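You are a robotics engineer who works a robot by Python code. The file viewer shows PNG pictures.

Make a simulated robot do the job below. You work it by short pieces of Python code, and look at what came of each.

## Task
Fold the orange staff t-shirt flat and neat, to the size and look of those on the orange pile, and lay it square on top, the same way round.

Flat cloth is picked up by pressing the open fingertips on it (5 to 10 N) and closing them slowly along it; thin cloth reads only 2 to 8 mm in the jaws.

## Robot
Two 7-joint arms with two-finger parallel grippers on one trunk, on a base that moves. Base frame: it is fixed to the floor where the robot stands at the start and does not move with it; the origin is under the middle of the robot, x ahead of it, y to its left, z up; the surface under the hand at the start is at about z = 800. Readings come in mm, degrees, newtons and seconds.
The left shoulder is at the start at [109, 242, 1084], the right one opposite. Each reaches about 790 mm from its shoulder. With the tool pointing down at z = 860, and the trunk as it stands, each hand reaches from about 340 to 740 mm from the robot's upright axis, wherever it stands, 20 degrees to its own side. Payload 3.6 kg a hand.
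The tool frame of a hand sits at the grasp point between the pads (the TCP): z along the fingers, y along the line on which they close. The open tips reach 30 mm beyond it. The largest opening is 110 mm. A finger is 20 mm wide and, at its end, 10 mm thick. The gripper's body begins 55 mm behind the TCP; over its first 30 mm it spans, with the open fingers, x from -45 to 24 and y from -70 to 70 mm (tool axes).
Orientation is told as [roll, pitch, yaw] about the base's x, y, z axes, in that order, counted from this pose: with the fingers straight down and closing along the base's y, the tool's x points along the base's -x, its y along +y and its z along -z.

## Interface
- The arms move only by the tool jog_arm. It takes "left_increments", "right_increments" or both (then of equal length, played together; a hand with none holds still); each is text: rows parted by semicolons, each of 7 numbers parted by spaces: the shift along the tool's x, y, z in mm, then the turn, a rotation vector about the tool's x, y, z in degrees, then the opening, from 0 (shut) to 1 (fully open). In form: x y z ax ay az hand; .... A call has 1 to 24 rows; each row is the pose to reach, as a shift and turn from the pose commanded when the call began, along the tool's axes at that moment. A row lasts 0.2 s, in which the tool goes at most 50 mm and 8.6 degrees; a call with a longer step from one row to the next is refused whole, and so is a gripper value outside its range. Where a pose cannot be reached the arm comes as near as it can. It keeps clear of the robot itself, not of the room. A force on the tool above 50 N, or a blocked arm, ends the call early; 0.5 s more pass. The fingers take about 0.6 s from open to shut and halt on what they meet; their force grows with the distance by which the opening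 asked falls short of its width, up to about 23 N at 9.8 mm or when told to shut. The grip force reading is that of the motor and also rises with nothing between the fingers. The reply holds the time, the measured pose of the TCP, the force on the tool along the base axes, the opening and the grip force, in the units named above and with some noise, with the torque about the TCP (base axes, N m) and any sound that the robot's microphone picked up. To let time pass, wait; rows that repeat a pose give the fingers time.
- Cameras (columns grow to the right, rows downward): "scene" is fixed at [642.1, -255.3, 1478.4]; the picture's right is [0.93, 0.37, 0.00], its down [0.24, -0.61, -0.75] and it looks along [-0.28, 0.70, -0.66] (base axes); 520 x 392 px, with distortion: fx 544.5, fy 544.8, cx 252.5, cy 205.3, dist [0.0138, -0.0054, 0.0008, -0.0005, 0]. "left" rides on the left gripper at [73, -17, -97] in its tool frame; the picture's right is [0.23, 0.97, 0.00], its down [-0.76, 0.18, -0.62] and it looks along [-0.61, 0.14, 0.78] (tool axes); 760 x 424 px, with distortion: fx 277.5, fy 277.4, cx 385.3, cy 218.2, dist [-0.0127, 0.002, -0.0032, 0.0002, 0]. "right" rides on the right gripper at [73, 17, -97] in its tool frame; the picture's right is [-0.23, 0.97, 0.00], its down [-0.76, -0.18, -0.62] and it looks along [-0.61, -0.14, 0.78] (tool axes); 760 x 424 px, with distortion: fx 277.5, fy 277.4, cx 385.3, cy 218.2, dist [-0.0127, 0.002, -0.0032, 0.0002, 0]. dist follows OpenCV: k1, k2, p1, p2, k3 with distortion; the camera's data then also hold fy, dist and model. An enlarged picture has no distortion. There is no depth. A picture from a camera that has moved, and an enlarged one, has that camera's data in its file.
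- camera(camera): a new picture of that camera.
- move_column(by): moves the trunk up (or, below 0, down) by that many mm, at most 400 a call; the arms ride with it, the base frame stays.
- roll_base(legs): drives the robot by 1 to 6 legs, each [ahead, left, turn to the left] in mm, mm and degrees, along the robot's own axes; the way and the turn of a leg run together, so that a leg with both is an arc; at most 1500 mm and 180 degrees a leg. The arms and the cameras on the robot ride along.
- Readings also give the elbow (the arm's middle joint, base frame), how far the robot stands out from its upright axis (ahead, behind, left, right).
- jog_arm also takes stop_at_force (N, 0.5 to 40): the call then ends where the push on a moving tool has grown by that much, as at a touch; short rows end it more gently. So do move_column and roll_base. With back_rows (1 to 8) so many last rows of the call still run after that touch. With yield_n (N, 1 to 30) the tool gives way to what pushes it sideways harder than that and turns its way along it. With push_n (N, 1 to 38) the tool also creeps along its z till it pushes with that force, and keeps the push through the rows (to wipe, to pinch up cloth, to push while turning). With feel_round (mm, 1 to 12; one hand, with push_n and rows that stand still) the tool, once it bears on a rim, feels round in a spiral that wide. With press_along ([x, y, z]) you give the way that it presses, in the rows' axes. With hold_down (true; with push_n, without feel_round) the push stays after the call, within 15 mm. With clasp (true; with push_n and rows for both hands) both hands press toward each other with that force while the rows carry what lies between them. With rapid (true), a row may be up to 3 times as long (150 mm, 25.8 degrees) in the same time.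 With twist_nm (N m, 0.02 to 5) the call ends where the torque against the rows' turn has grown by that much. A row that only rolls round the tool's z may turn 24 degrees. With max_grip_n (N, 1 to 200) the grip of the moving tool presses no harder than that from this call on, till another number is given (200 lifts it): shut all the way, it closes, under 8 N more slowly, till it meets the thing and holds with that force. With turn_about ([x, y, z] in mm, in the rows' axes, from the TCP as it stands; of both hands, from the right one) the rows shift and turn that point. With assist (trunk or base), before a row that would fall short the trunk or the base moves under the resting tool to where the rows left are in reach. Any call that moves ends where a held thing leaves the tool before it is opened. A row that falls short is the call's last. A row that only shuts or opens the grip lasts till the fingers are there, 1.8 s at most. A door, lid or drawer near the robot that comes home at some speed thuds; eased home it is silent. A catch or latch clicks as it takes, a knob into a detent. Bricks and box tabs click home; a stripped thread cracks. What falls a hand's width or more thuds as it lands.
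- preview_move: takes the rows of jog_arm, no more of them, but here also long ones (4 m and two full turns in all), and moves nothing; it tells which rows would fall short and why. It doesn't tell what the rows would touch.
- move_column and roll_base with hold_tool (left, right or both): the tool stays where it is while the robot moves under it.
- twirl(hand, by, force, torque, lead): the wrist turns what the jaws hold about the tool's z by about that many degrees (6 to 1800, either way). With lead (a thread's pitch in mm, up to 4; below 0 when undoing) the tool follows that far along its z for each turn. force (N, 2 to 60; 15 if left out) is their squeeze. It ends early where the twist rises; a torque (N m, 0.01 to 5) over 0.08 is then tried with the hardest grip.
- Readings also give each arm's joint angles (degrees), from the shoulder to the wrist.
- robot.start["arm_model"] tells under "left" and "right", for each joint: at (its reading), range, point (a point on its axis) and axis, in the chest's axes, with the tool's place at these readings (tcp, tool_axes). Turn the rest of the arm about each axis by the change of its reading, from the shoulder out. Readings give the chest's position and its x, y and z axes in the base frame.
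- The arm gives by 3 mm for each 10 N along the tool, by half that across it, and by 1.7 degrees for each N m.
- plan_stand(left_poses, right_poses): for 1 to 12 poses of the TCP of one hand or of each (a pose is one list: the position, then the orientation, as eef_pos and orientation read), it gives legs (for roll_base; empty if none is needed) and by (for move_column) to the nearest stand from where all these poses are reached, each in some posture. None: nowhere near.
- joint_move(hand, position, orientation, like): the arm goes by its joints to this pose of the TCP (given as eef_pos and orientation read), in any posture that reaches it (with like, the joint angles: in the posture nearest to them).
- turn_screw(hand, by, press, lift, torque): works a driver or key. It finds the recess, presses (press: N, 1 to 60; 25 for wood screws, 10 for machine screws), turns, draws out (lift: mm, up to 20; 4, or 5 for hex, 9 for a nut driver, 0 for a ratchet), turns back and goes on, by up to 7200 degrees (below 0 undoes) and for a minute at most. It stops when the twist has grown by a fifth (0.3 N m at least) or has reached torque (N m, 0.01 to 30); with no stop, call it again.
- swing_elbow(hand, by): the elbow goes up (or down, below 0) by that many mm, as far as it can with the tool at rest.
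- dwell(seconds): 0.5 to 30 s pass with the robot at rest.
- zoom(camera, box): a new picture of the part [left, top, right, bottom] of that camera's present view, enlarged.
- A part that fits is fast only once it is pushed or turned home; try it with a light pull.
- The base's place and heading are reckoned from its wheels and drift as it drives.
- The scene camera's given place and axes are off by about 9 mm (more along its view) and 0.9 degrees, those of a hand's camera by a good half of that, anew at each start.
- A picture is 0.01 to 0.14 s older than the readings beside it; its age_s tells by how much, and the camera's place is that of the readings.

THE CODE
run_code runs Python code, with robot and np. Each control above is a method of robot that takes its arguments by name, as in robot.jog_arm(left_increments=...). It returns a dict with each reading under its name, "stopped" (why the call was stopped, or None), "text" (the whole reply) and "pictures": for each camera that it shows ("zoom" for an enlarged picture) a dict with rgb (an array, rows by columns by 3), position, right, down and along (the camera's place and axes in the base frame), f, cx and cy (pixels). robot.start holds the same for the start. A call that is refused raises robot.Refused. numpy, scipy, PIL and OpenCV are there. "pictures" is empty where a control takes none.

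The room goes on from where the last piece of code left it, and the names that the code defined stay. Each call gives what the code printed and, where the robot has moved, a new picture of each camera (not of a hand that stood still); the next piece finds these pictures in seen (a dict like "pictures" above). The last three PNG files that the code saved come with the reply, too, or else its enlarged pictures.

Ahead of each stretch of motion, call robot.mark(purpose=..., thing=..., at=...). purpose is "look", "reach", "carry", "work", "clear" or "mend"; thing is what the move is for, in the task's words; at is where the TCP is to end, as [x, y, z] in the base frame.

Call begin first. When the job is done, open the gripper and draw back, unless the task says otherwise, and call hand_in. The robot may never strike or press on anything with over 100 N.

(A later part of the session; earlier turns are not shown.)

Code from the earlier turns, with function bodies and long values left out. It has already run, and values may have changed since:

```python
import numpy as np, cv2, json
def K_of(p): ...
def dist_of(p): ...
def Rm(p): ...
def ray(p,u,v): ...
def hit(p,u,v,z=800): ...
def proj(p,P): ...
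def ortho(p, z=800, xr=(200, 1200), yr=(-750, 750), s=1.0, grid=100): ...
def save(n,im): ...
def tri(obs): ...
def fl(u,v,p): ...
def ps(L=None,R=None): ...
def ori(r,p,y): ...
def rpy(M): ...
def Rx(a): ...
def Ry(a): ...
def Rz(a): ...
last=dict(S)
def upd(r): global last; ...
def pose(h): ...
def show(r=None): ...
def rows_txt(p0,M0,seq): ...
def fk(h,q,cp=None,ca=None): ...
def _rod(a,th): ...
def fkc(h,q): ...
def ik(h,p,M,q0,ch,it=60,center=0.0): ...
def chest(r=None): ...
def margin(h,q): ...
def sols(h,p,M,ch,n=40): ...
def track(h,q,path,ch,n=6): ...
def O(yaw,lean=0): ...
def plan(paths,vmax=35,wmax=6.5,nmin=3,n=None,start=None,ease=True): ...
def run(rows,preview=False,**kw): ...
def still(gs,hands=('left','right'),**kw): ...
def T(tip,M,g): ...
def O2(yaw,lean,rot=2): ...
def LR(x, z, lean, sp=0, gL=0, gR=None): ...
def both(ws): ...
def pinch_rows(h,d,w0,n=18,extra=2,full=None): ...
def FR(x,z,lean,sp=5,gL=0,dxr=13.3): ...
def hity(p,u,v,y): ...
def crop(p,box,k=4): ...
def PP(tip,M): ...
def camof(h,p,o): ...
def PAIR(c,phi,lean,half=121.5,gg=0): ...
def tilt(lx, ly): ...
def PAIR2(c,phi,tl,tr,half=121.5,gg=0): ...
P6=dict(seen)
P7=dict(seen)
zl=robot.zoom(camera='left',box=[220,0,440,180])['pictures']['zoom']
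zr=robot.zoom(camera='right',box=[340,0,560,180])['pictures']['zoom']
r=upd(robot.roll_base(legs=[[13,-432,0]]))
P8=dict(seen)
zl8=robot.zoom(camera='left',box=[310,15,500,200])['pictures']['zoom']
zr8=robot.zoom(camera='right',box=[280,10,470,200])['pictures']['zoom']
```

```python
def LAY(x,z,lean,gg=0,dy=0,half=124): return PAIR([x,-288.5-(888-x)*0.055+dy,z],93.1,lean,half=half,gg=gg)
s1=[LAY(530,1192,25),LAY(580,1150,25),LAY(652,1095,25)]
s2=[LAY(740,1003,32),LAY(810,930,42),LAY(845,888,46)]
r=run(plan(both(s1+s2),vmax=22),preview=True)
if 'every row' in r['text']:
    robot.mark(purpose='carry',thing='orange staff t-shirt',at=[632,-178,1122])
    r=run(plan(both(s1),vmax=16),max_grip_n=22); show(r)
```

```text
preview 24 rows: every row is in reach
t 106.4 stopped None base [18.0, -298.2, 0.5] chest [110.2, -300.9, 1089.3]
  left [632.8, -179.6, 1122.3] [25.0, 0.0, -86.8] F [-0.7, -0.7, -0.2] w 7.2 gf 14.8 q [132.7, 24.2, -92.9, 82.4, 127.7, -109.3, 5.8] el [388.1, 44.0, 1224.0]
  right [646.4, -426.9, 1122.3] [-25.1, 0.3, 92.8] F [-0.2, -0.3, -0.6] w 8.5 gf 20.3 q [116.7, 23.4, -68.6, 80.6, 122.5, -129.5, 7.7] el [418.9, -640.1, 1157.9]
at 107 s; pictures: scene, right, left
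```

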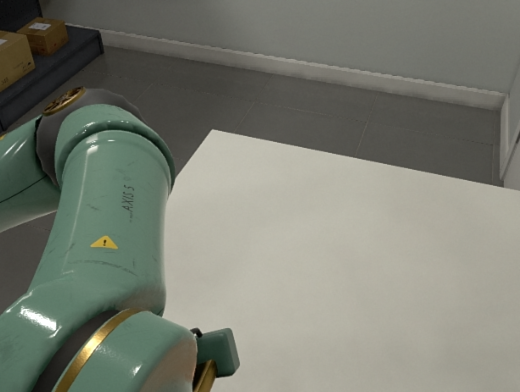

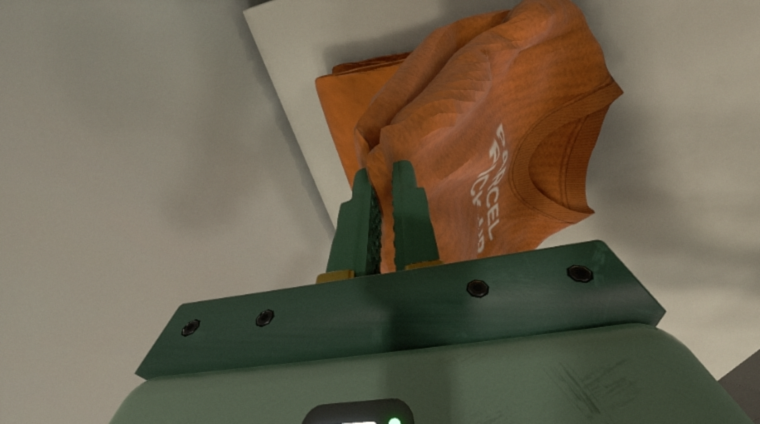

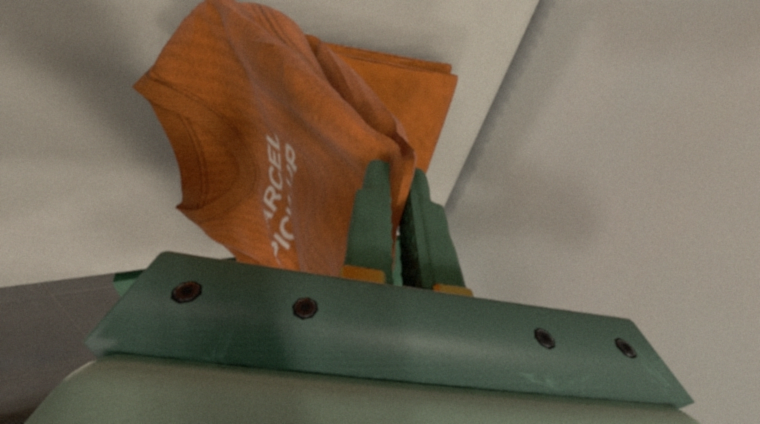

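```python
P9=dict(seen)
print('L tip',tri([(P9['left'],134,87),(P9['right'],595,212)]),'R tip',tri([(P9['left'],176,206),(P9['right'],624,93)]))
zl=robot.zoom(camera='left',box=[110,0,470,260])['pictures']['zoom']; zr=robot.zoom(camera='right',box=[300,0,660,260])['pictures']['zoom']
save('z1.png',cv2.resize(zl['rgb'][::-1,::-1],None,fx=1.6,fy=1.6,interpolation=cv2.INTER_CUBIC)); save('z2.png',cv2.resize(zr['rgb'][::-1,::-1],None,fx=1.6,fy=1.6,interpolation=cv2.INTER_CUBIC))
save('o1.png',np.hstack([ortho(zl,z=860,xr=(440,940),yr=(-520,-100),s=1.5,grid=50),ortho(zr,z=860,xr=(440,940),yr=(-520,-100),s=1.5,grid=50)]))
```

```text
L tip (array([ 502.5, -233.9,  851.5]), [1.9, 1.9]) R tip (array([ 515.1, -382.4,  847. ]), [1.8, 1.8])
at 107 s; pictures: z1.png, z2.png, o1.png
```

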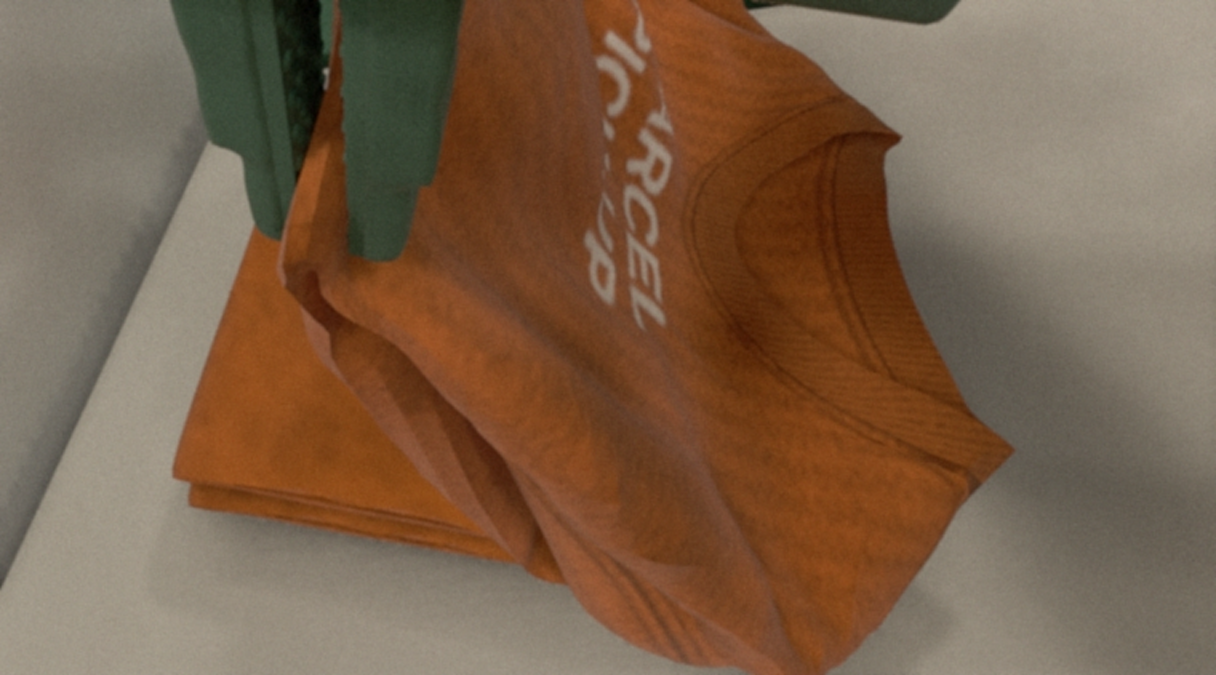

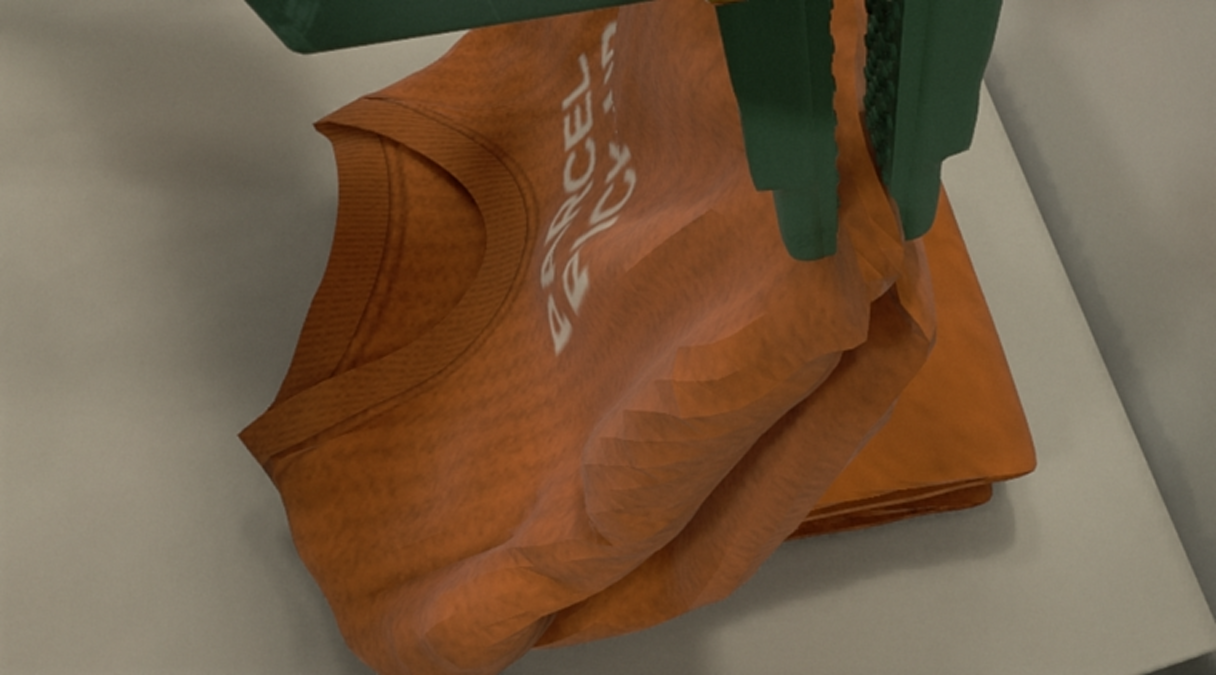

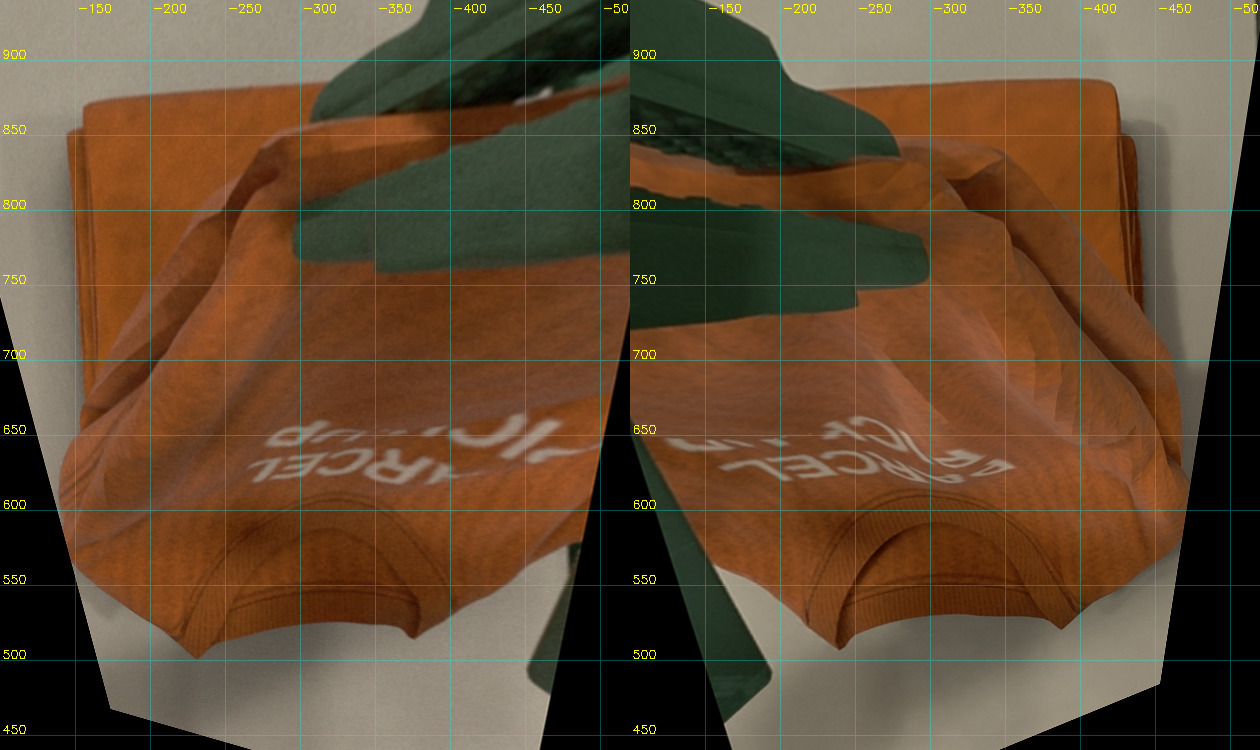

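```python
robot.mark(purpose='carry',thing='orange staff t-shirt',at=[762,-171,1015])
rows=plan(both([LAY(715,1055,27),LAY(785,990,33)]),vmax=16)
r=run(rows,preview=True)
if 'every row' in r['text']:
    r=run(rows); show(r)
```

```text
preview 13 rows: every row is in reach
t 110.4 stopped None base [18.0, -298.2, 0.5] chest [110.2, -300.8, 1089.3]
  left [762.2, -170.8, 1014.6] [32.9, -0.1, -87.2] F [-1.2, -0.8, -0.1] w 7.2 gf 14.8 q [114.2, 15.6, -90.4, 58.9, 98.8, -88.0, -16.2] el [429.9, -0.9, 1137.1]
  right [775.4, -417.7, 1014.3] [-32.9, -0.3, 93.2] F [-0.3, -0.2, -0.3] w 8.3 gf 19.9 q [102.4, 11.6, -63.7, 54.1, 84.1, -98.8, -25.4] el [442.2, -577.0, 1086.9]
at 111 s; pictures: scene, right, left
```

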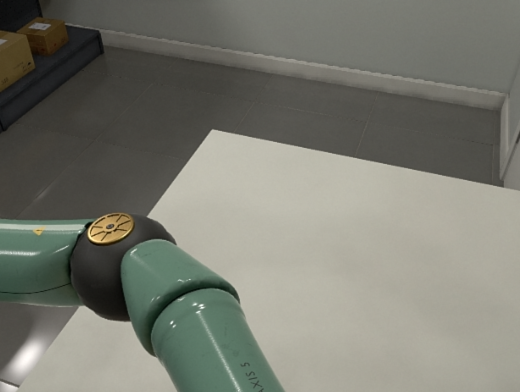

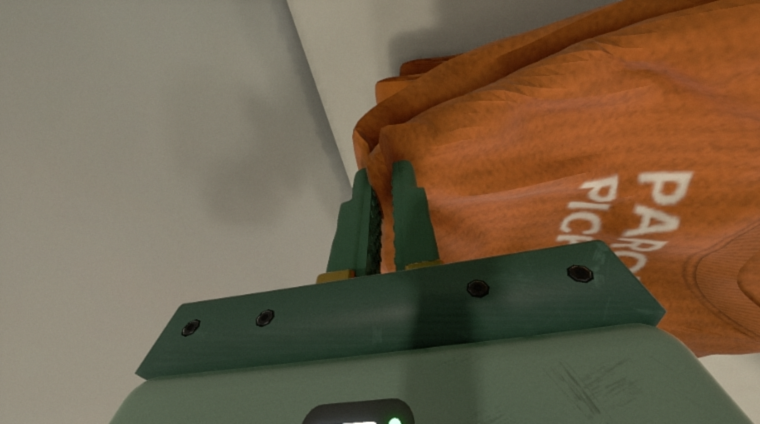

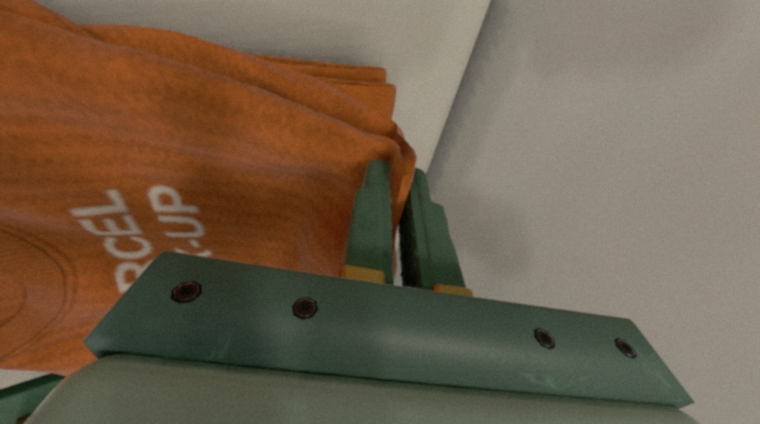

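```python
P10=dict(seen)
print('neck',tri([(P10['left'],77,290),(P10['right'],683,268)]))
save('o1.png',np.hstack([ortho(P10['left'],z=868,xr=(480,940),yr=(-520,-80),s=1.5,grid=50),ortho(P10['right'],z=868,xr=(480,940),yr=(-520,-80),s=1.5,grid=50)]))
zl=robot.zoom(camera='left',box=[0,0,420,200])['pictures']['zoom']; zr=robot.zoom(camera='right',box=[340,0,760,200])['pictures']['zoom']
save('z1.png',cv2.resize(zl['rgb'][::-1,::-1],None,fx=1.6,fy=1.6,interpolation=cv2.INTER_CUBIC)); save('z2.png',cv2.resize(zr['rgb'][::-1,::-1],None,fx=1.6,fy=1.6,interpolation=cv2.INTER_CUBIC))
```

```text
neck (array([ 625. , -308.9,  892. ]), [5.8, 5.8])
at 111 s; pictures: o1.png, z1.png, z2.png
```

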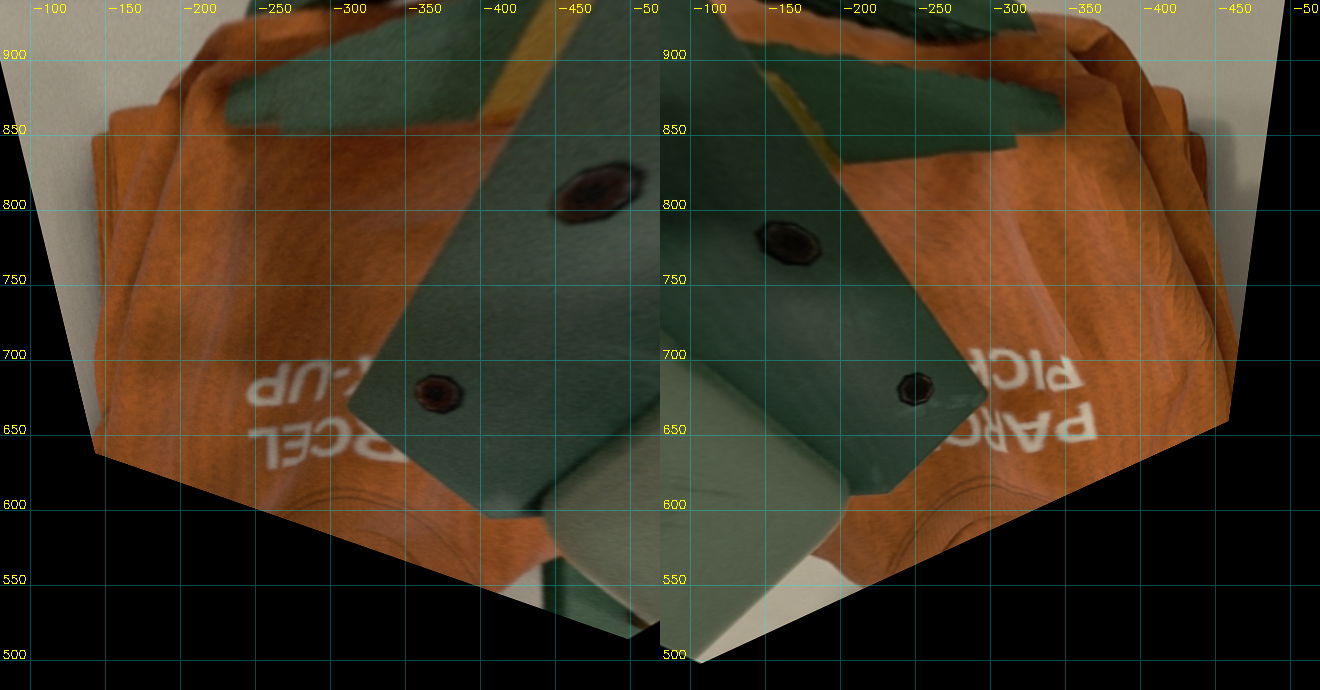

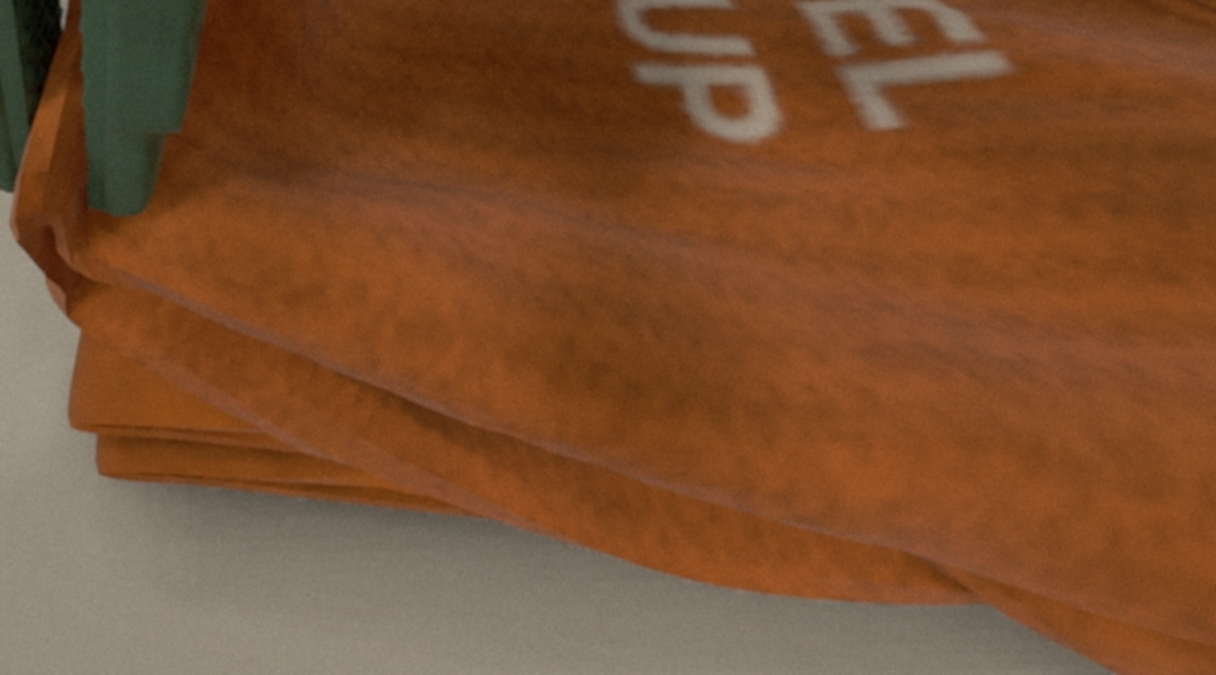

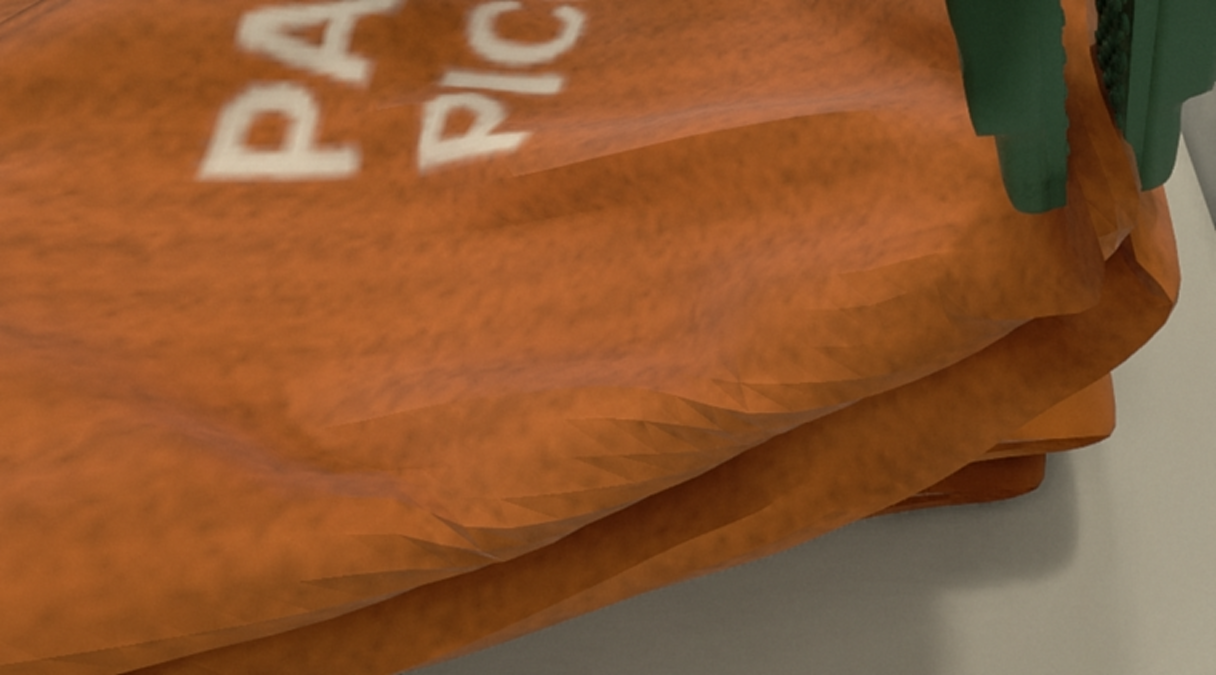

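```python
robot.mark(purpose='carry',thing='orange staff t-shirt',at=[830,-167,912])
rows=plan(both([LAY(832,940,42),LAY(860,894,50)]),vmax=12)
r=run(rows,preview=True)
if 'every row' in r['text']:
    r=run(rows); show(r)
    zl=robot.zoom(camera='left',box=[200,60,520,260])['pictures']['zoom']; zr=robot.zoom(camera='right',box=[270,60,590,260])['pictures']['zoom']
    save('z1.png',np.hstack([zr['rgb'][::-1,::-1],zl['rgb'][::-1,::-1]]))
```

```text
preview 13 rows: every row is in reach
t 113.7 stopped None base [18.0, -298.2, 0.5] chest [110.2, -300.7, 1089.3]
  left [830.4, -167.6, 914.1] [50.2, 0.2, -86.7] F [-2.2, -1.1, 0.2] w 7.2 gf 15.0 q [102.8, 10.8, -98.3, 48.5, 67.8, -56.7, -15.8] el [438.0, -26.9, 1071.9]
  right [843.7, -415.9, 913.6] [-50.0, -0.1, 93.5] F [-0.9, -0.2, -0.4] w 7.9 gf 19.4 q [92.6, 7.6, -69.7, 41.9, 56.0, -59.1, -36.1] el [438.9, -554.0, 1029.9]
at 114 s; pictures: scene, right, left, z1.png
```

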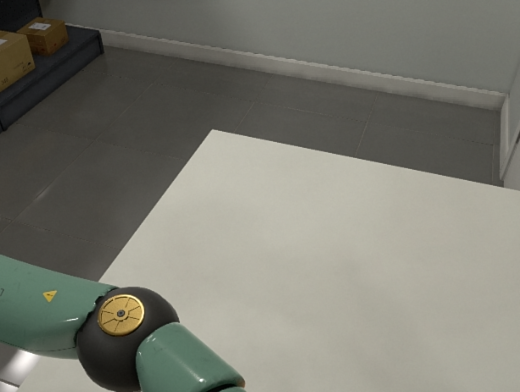

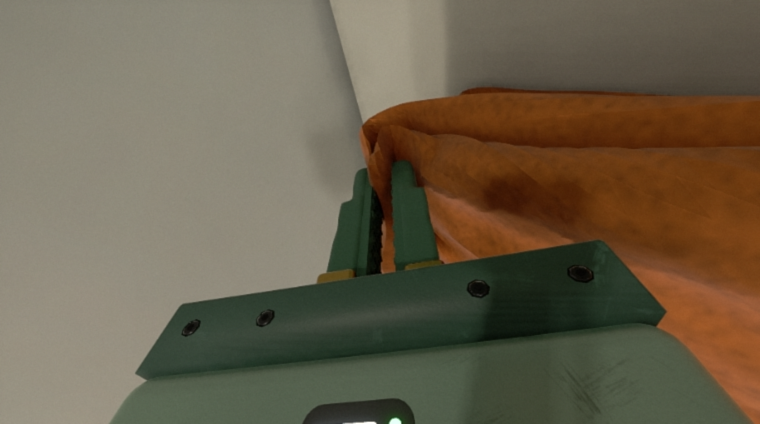

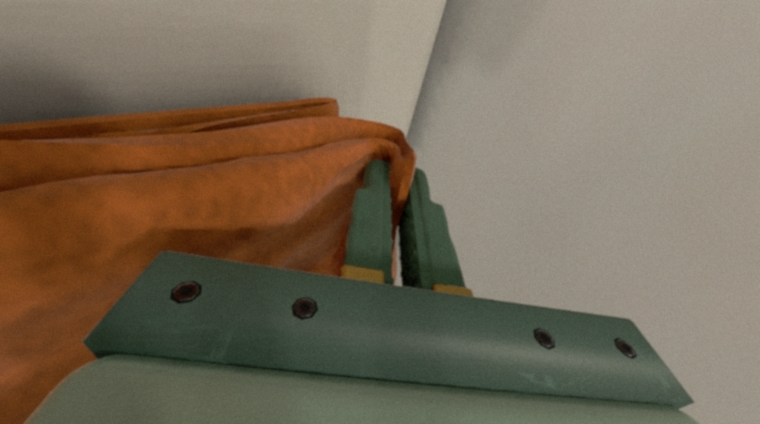

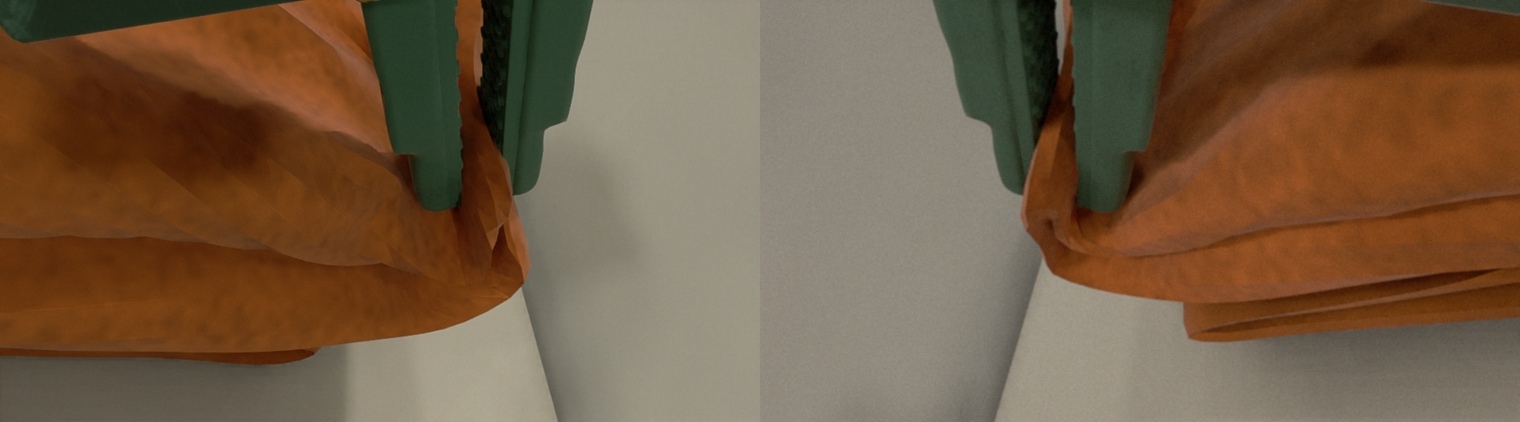

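```python
print([hit(seen['left'],337,102,z).round() for z in(820,835,850)],[hit(seen['right'],463,93,z).round() for z in(805,820,835)])
def LOW(xl,zl_,lean,w):
    # place the lower (near) finger's tip at (xl, zl_) with opening w
    u=np.array([np.cos(np.radians(lean)),np.sin(np.radians(lean))])*w/2
    return LAY(xl+u[0],zl_+u[1],lean,gg=w/110)
robot.mark(purpose='clear',thing='orange staff t-shirt',at=[845,-166,930])
ws=[LOW(857.5,889,51,18),LOW(858,888,53,36),LOW(859,888,55,54)]
rows={'left':[w[0] for w in ws]+[ws[-1][0]],'right':[w[1] for w in ws]+[ws[-1][1]]}
r=run(rows,preview=True)
if 'every row' in r['text']:
    r=run(rows); show(r)
    zl=robot.zoom(camera='left',box=[200,60,520,260])['pictures']['zoom']; zr=robot.zoom(camera='right',box=[270,60,590,260])['pictures']['zoom']
    save('z1.png',np.hstack([zr['rgb'][::-1,::-1],zl['rgb'][::-1,::-1]]))
```

```text
[array([ 886., -154.,  820.]), array([ 871., -149.,  835.]), array([ 856., -143.,  850.])] [array([ 887., -425.,  805.]), array([ 876., -431.,  820.]), array([ 864., -438.,  835.])]
preview 4 rows: every row is in reach
t 114.9 stopped None base [18.0, -298.2, 0.5] chest [110.2, -300.9, 1089.2]
  left [843.2, -167.0, 927.2] [55.0, -0.2, -86.8] F [-2.0, -0.9, 0.1] w 54.4 gf 0.1 q [102.9, 10.1, -98.7, 46.8, 62.2, -52.7, -13.9] el [438.9, -31.1, 1072.0]
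  right [856.1, -413.8, 928.3] [-54.9, -0.2, 92.9] F [-0.2, -0.4, -0.6] w 54.2 gf 0.0 q [93.3, 6.5, -70.5, 39.8, 50.9, -54.0, -34.7] el [439.9, -548.1, 1034.1]
at 115 s; pictures: scene, right, left, z1.png
```

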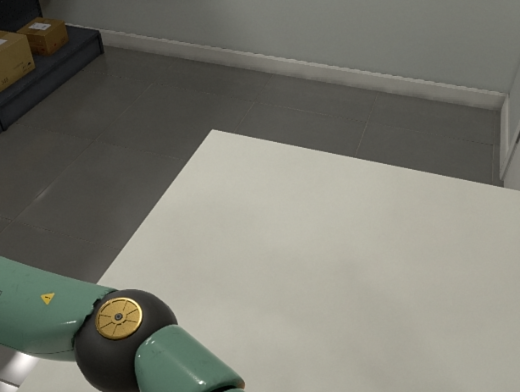

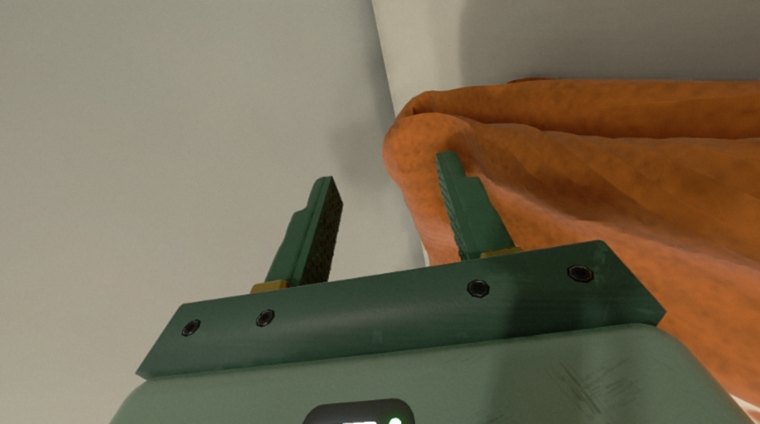

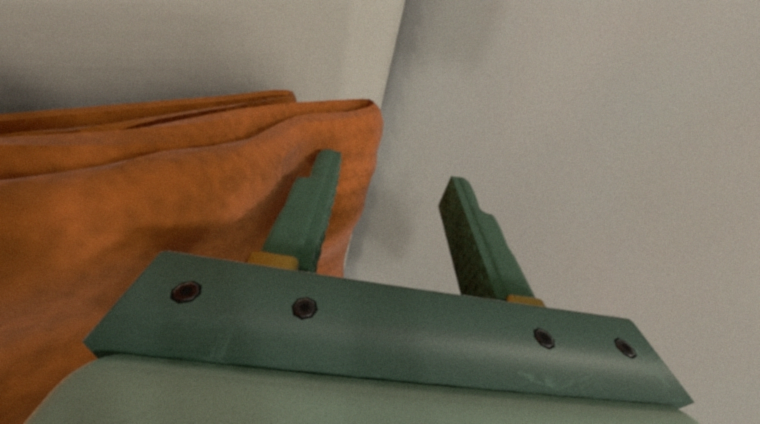

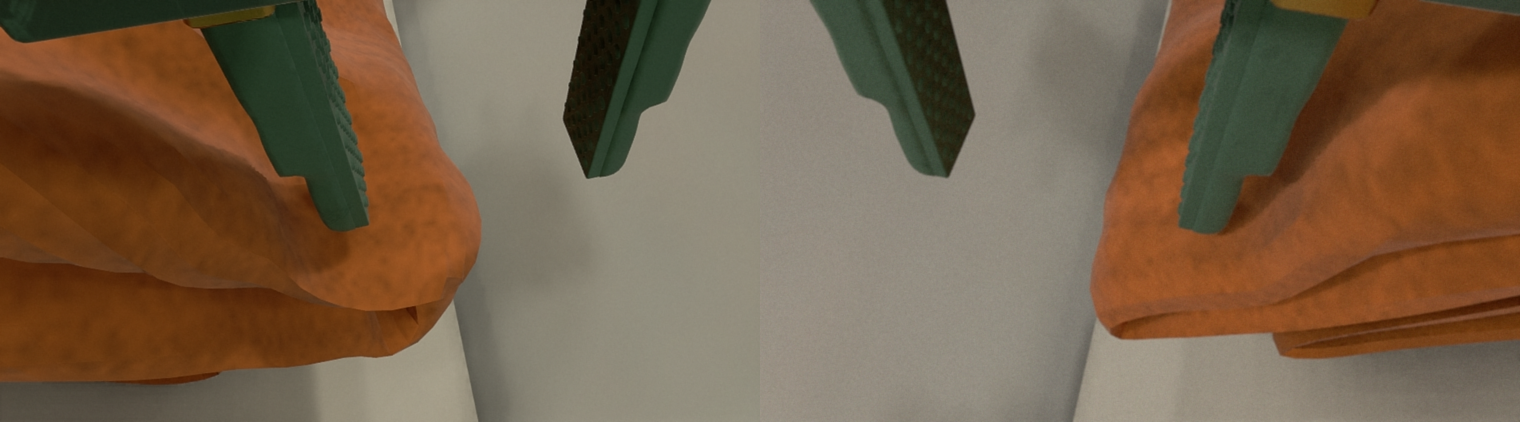

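```python
robot.mark(purpose='clear',thing='orange staff t-shirt',at=[690,-150,1060])
rows=plan(both([LAY(850,945,52,gg=0.55),LAY(790,995,36,gg=0.75,half=135),LAY(700,1030,15,gg=1.0,half=150)]),vmax=28)
r=run(rows,preview=True)
if 'every row' in r['text']:
    r=run(rows); show(r)
```

```text
preview 10 rows: every row is in reach
t 117.6 stopped None base [18.0, -298.2, 0.5] chest [110.0, -300.8, 1089.6]
  left [684.1, -149.3, 1059.0] [15.1, -0.1, -87.1] F [-0.3, -0.1, -0.1] w 110.0 gf 0.0 q [122.3, 20.6, -91.1, 64.4, 128.4, -111.5, -7.5] el [414.0, 25.0, 1178.0]
  right [699.9, -448.4, 1057.8] [-15.3, 0.5, 93.2] F [-0.1, -0.2, -0.1] w 110.0 gf 0.2 q [108.9, 16.5, -64.0, 59.6, 116.5, -130.5, -7.3] el [435.1, -603.9, 1121.9]
at 118 s; pictures: scene, right, left
```

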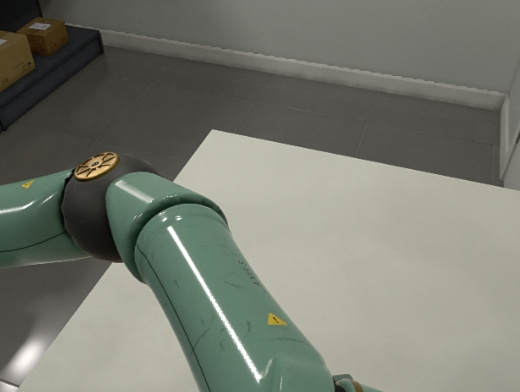

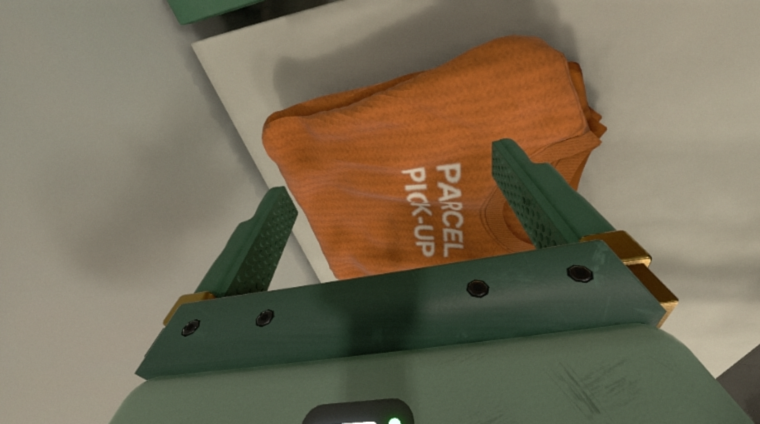

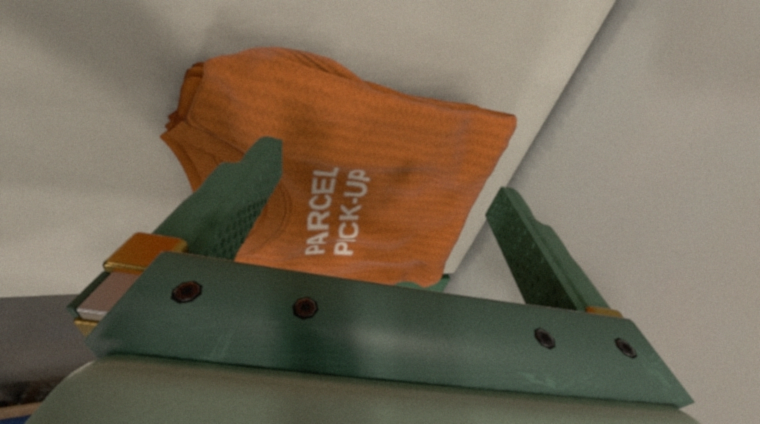

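```python
P11=dict(seen)
zl=robot.zoom(camera='left',box=[140,30,540,300])['pictures']['zoom']; zr=robot.zoom(camera='right',box=[240,20,630,290])['pictures']['zoom']
PILE=np.array([(878,-152.5),(893,-424.5),(576,-443),(553,-396),(539,-381),(548,-308),(527,-236),(540,-218),(565,-170)],float)
def mapof(p,z,xr=(480,960),yr=(-520,-80),s=1.6):
    im=ortho(p,z=z,xr=xr,yr=yr,s=s,grid=50)
    pts=np.c_[(yr[1]-PILE[:,1])*s,(xr[1]-PILE[:,0])*s].astype(np.int32); cv2.polylines(im,[pts],True,(0,0,255),1); return im
save('o1.png',np.hstack([mapof(zl,872),mapof(zr,872)]))
save('z1.png',cv2.resize(zl['rgb'][::-1,::-1],None,fx=1.7,fy=1.7,interpolation=cv2.INTER_CUBIC)); save('z2.png',cv2.resize(zr['rgb'][::-1,::-1],None,fx=1.7,fy=1.7,interpolation=cv2.INTER_CUBIC))
print('P',tri([(P11['left'],305,254),(P11['right'],459,164)]),'L',tri([(P11['left'],337,167),(P11['right'],444,256)]))
```

```text
P (array([ 681.2, -371.7,  879. ]), [0.8, 0.8]) L (array([ 701.5, -229.3,  881.8]), [1.6, 1.6])
at 118 s; pictures: o1.png, z1.png, z2.png
```

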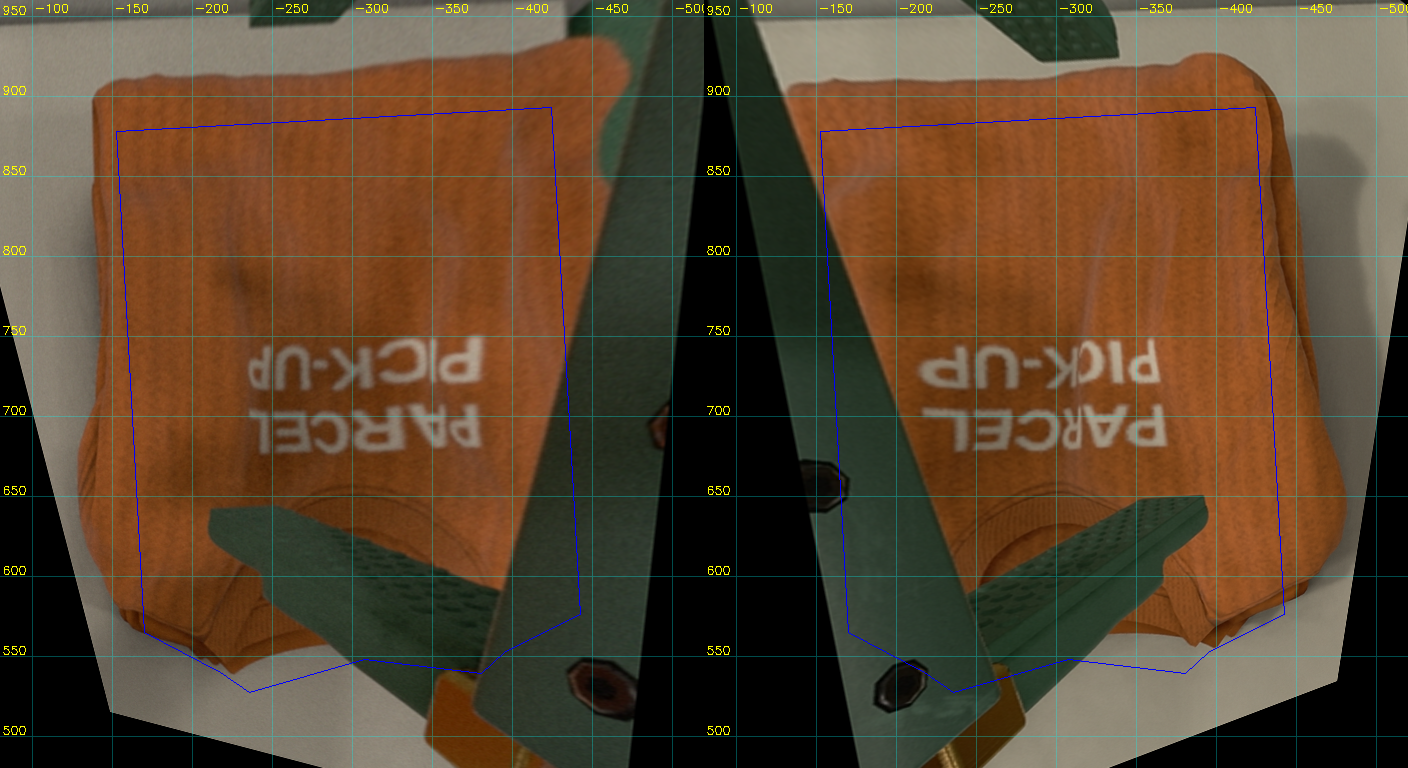

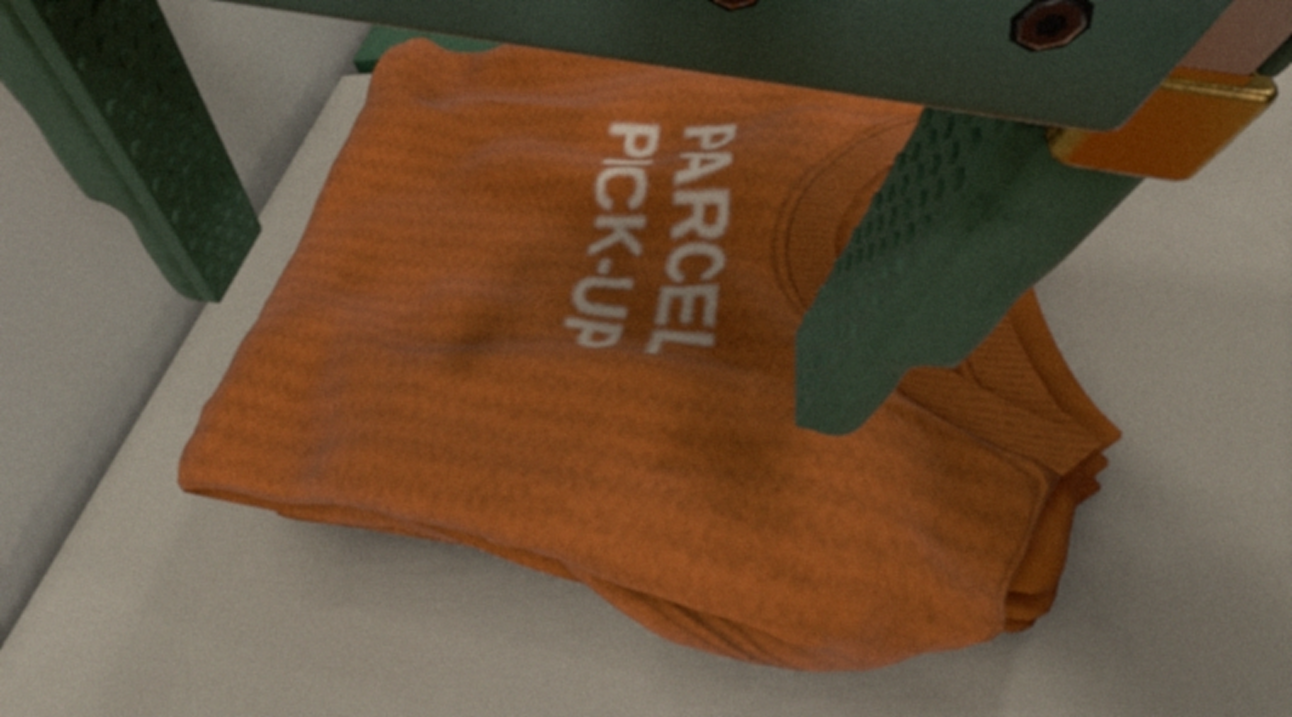

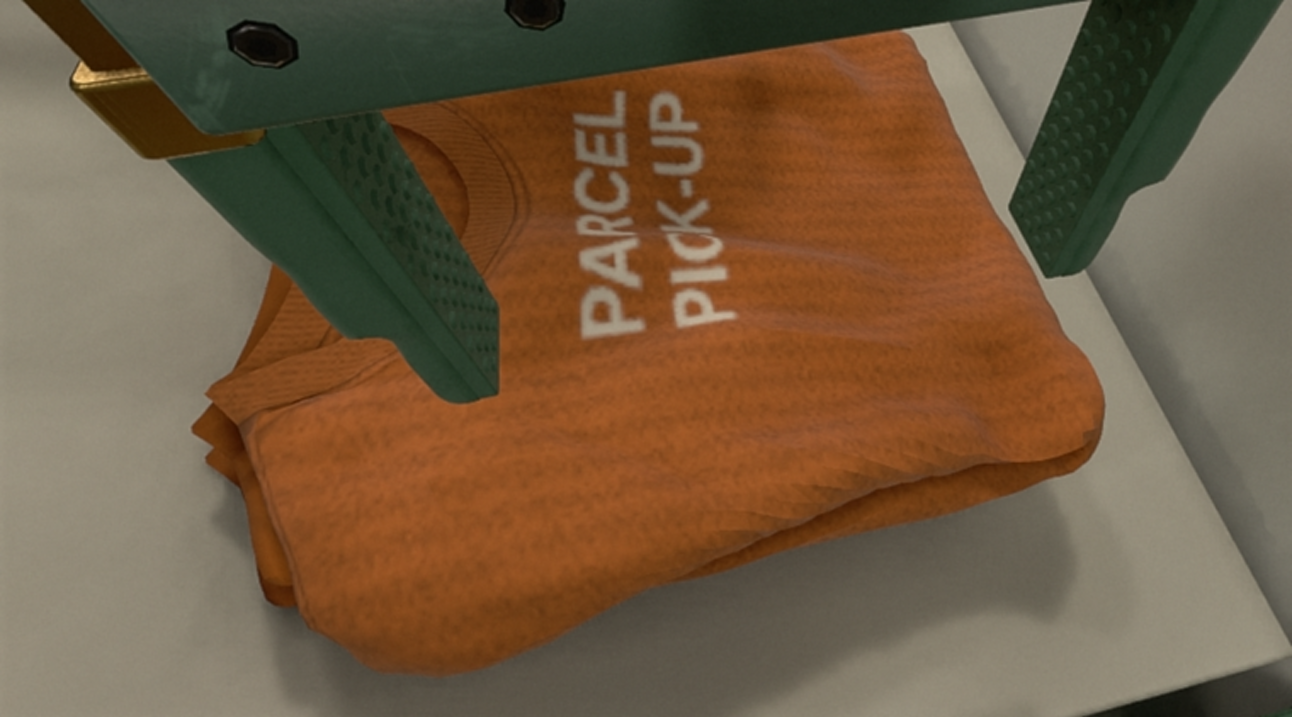

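```python
a1=robot.zoom(camera='left',box=[150,35,380,165])['pictures']['zoom']; a2=robot.zoom(camera='right',box=[410,25,630,165])['pictures']['zoom']
save('z1.png',cv2.resize(a1['rgb'][::-1,::-1],None,fx=1.6,fy=1.6,interpolation=cv2.INTER_CUBIC)); save('z2.png',cv2.resize(a2['rgb'][::-1,::-1],None,fx=1.6,fy=1.6,interpolation=cv2.INTER_CUBIC))
print('far left corner',tri([(P11['left'],515,116),(P11['right'],334,277)]),'far right',tri([(P11['left'],444,281),(P11['right'],263,130)]))
```

```text
far left corner (array([ 905.5, -139.1,  871. ]), [3.6, 3.6]) far right (array([ 914.6, -423.9,  889.2]), [10.6, 10.6])
at 118 s; pictures: z1.png, z2.png
```

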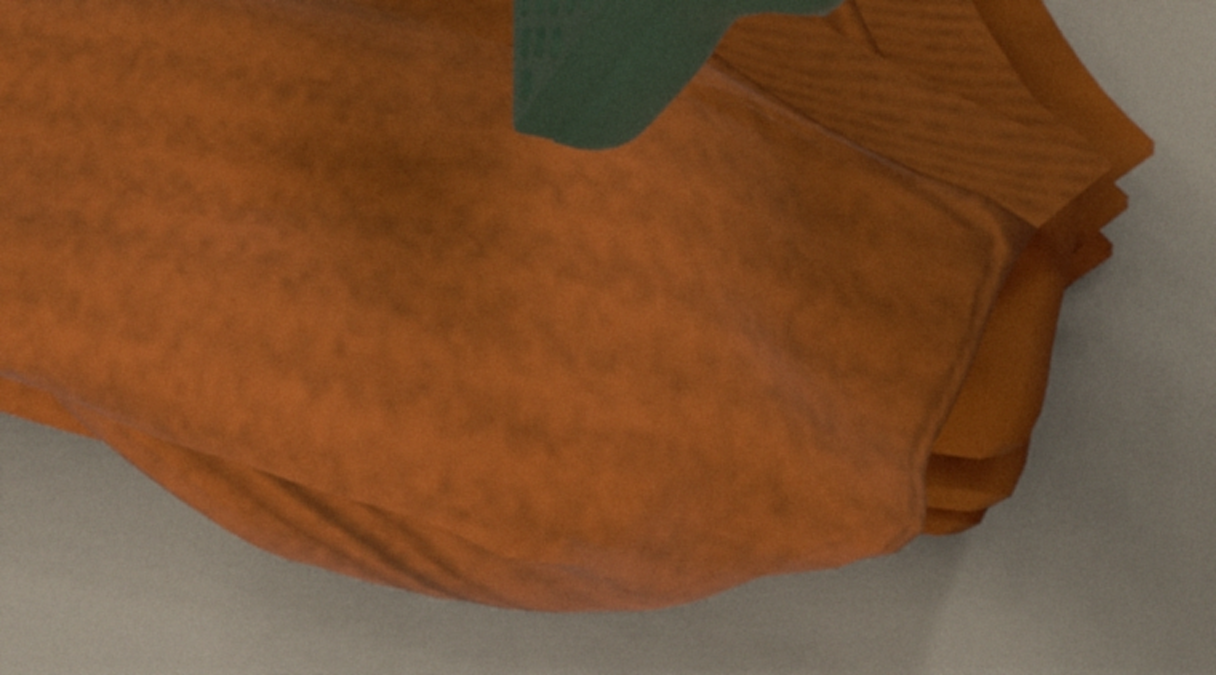

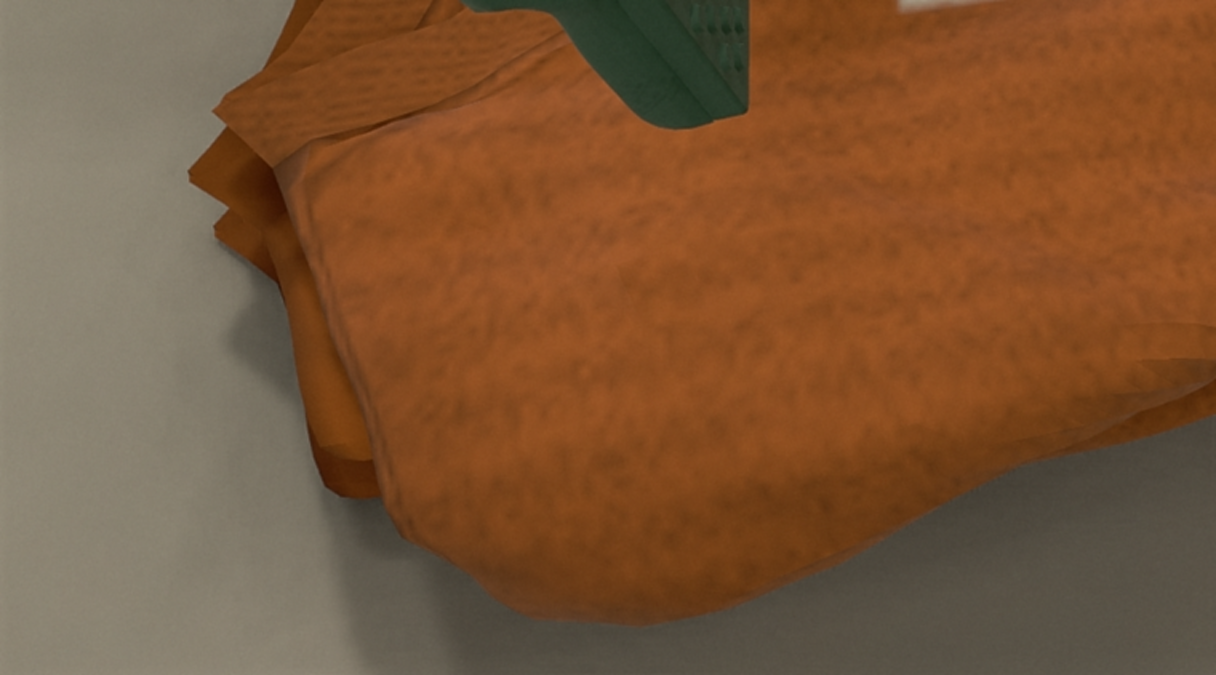

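```python
s=1/1.6
for z in(865,878): print(z,'seam',[hit(a2,*fl(u*s,v*s,a2),z).round()[:2].tolist() for u,v in((216,112),(278,168),(325,290),(365,400),(395,520),(450,565),(530,615),(640,625))])
CH=chest()
def OY(yaw,fwd): return Rz(yaw)@Ry(-fwd)@ori(0,0,0)     # jaws close across, lean about the closing axis
Lp=[T([590,-425,950],OY(10,15),0),T([597,-425,858],OY(10,15),0),T([720,-280,1070],OY(-25,35),0),T([720,-280,1070],OY(-25,35),0),T([620,-60,1200],Ry(-40)@ori(0,0,-70),0),T([530,200,1300],O2(-90,55,0),0)]
Rp=[T([520,-590,1030],O2(90,10,0),0),T([520,-590,1030],O2(90,10,0),0),T([590,-480,1000],OY(20,0),0),T([612,-435,858],OY(3,0),0),T([580,-430,1150],Ry(-30)@ori(0,0,60),0),T([530,-410,1300],O2(90,55,0),0)]
for h,pp in(('left',Lp),('right',Rp)):
    for x in track(h,np.array(last[h+'_joint angles']),[pose(h)]+[(w[0],w[1]) for w in pp],CH)[1:]: print(h,*x)
```

```text
865 seam [[554.0, -384.0], [567.0, -396.0], [580.0, -420.0], [591.0, -440.0], [599.0, -460.0], [609.0, -468.0], [622.0, -477.0], [639.0, -480.0]]
878 seam [[559.0, -390.0], [571.0, -402.0], [584.0, -425.0], [594.0, -444.0], [602.0, -463.0], [611.0, -470.0], [624.0, -479.0], [640.0, -482.0]]
left [ 582. -426.  979.] [ 114.  -16.  -88.   55.  120. -113.  118.] 0.0 0.0 [ 415. -172. 1134.]
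left [ 589. -426.  887.] [ 101.  -16.  -88.   55.  105. -107.  115.] 0.0 0.0 [ 419. -172. 1071.]
left [ 704. -273. 1095.] [113.  11. -70.  67. 102. -99.  59.] 0.0 0.0 [ 433.  -22. 1139.]
left [ 704. -273. 1095.] [112.  11. -70.  67. 102. -99.  59.] 0.0 0.0 [ 434.  -23. 1138.]
left [ 601.  -60. 1223.] [ 135.   44.  -78.   94.  123. -117.   18.] 0.0 0.0 [ 333.  138. 1215.]
left [ 505.  200. 1317.] [ 136.   70.  -57.   85.  125. -125.  -35.] 0.0 0.0 [ 225.  227. 1166.]
right [ 515. -590. 1060.] [ 134.   60.  -96.  111.  144. -119.    2.] 0.0 0.0 [ 293. -796. 1172.]
right [ 515. -590. 1060.] [ 134.   60.  -96.  111.  144. -119.    2.] 0.0 0.0 [ 293. -796. 1172.]
right [ 590. -480. 1030.] [ 124.   33.  -95.   85.  147. -120.   73.] 0.0 0.0 [ 393. -687. 1175.]
right [ 612. -435.  888.] [ 102.   27.  -88.   81.  124. -110.   88.] 0.0 0.0 [ 423. -654. 1076.]
right [ 565. -430. 1176.] [ 138.   32.  -86.   98.  134. -118.   46.] 0.0 0.0 [ 363. -681. 1243.]
right [ 505. -410. 1317.] [ 151.   29.  -76.  101.  129. -127.   26.] 0.0 0.0 [ 325. -668. 1297.]
at 118 s; pictures: none, as the robot has not moved
```

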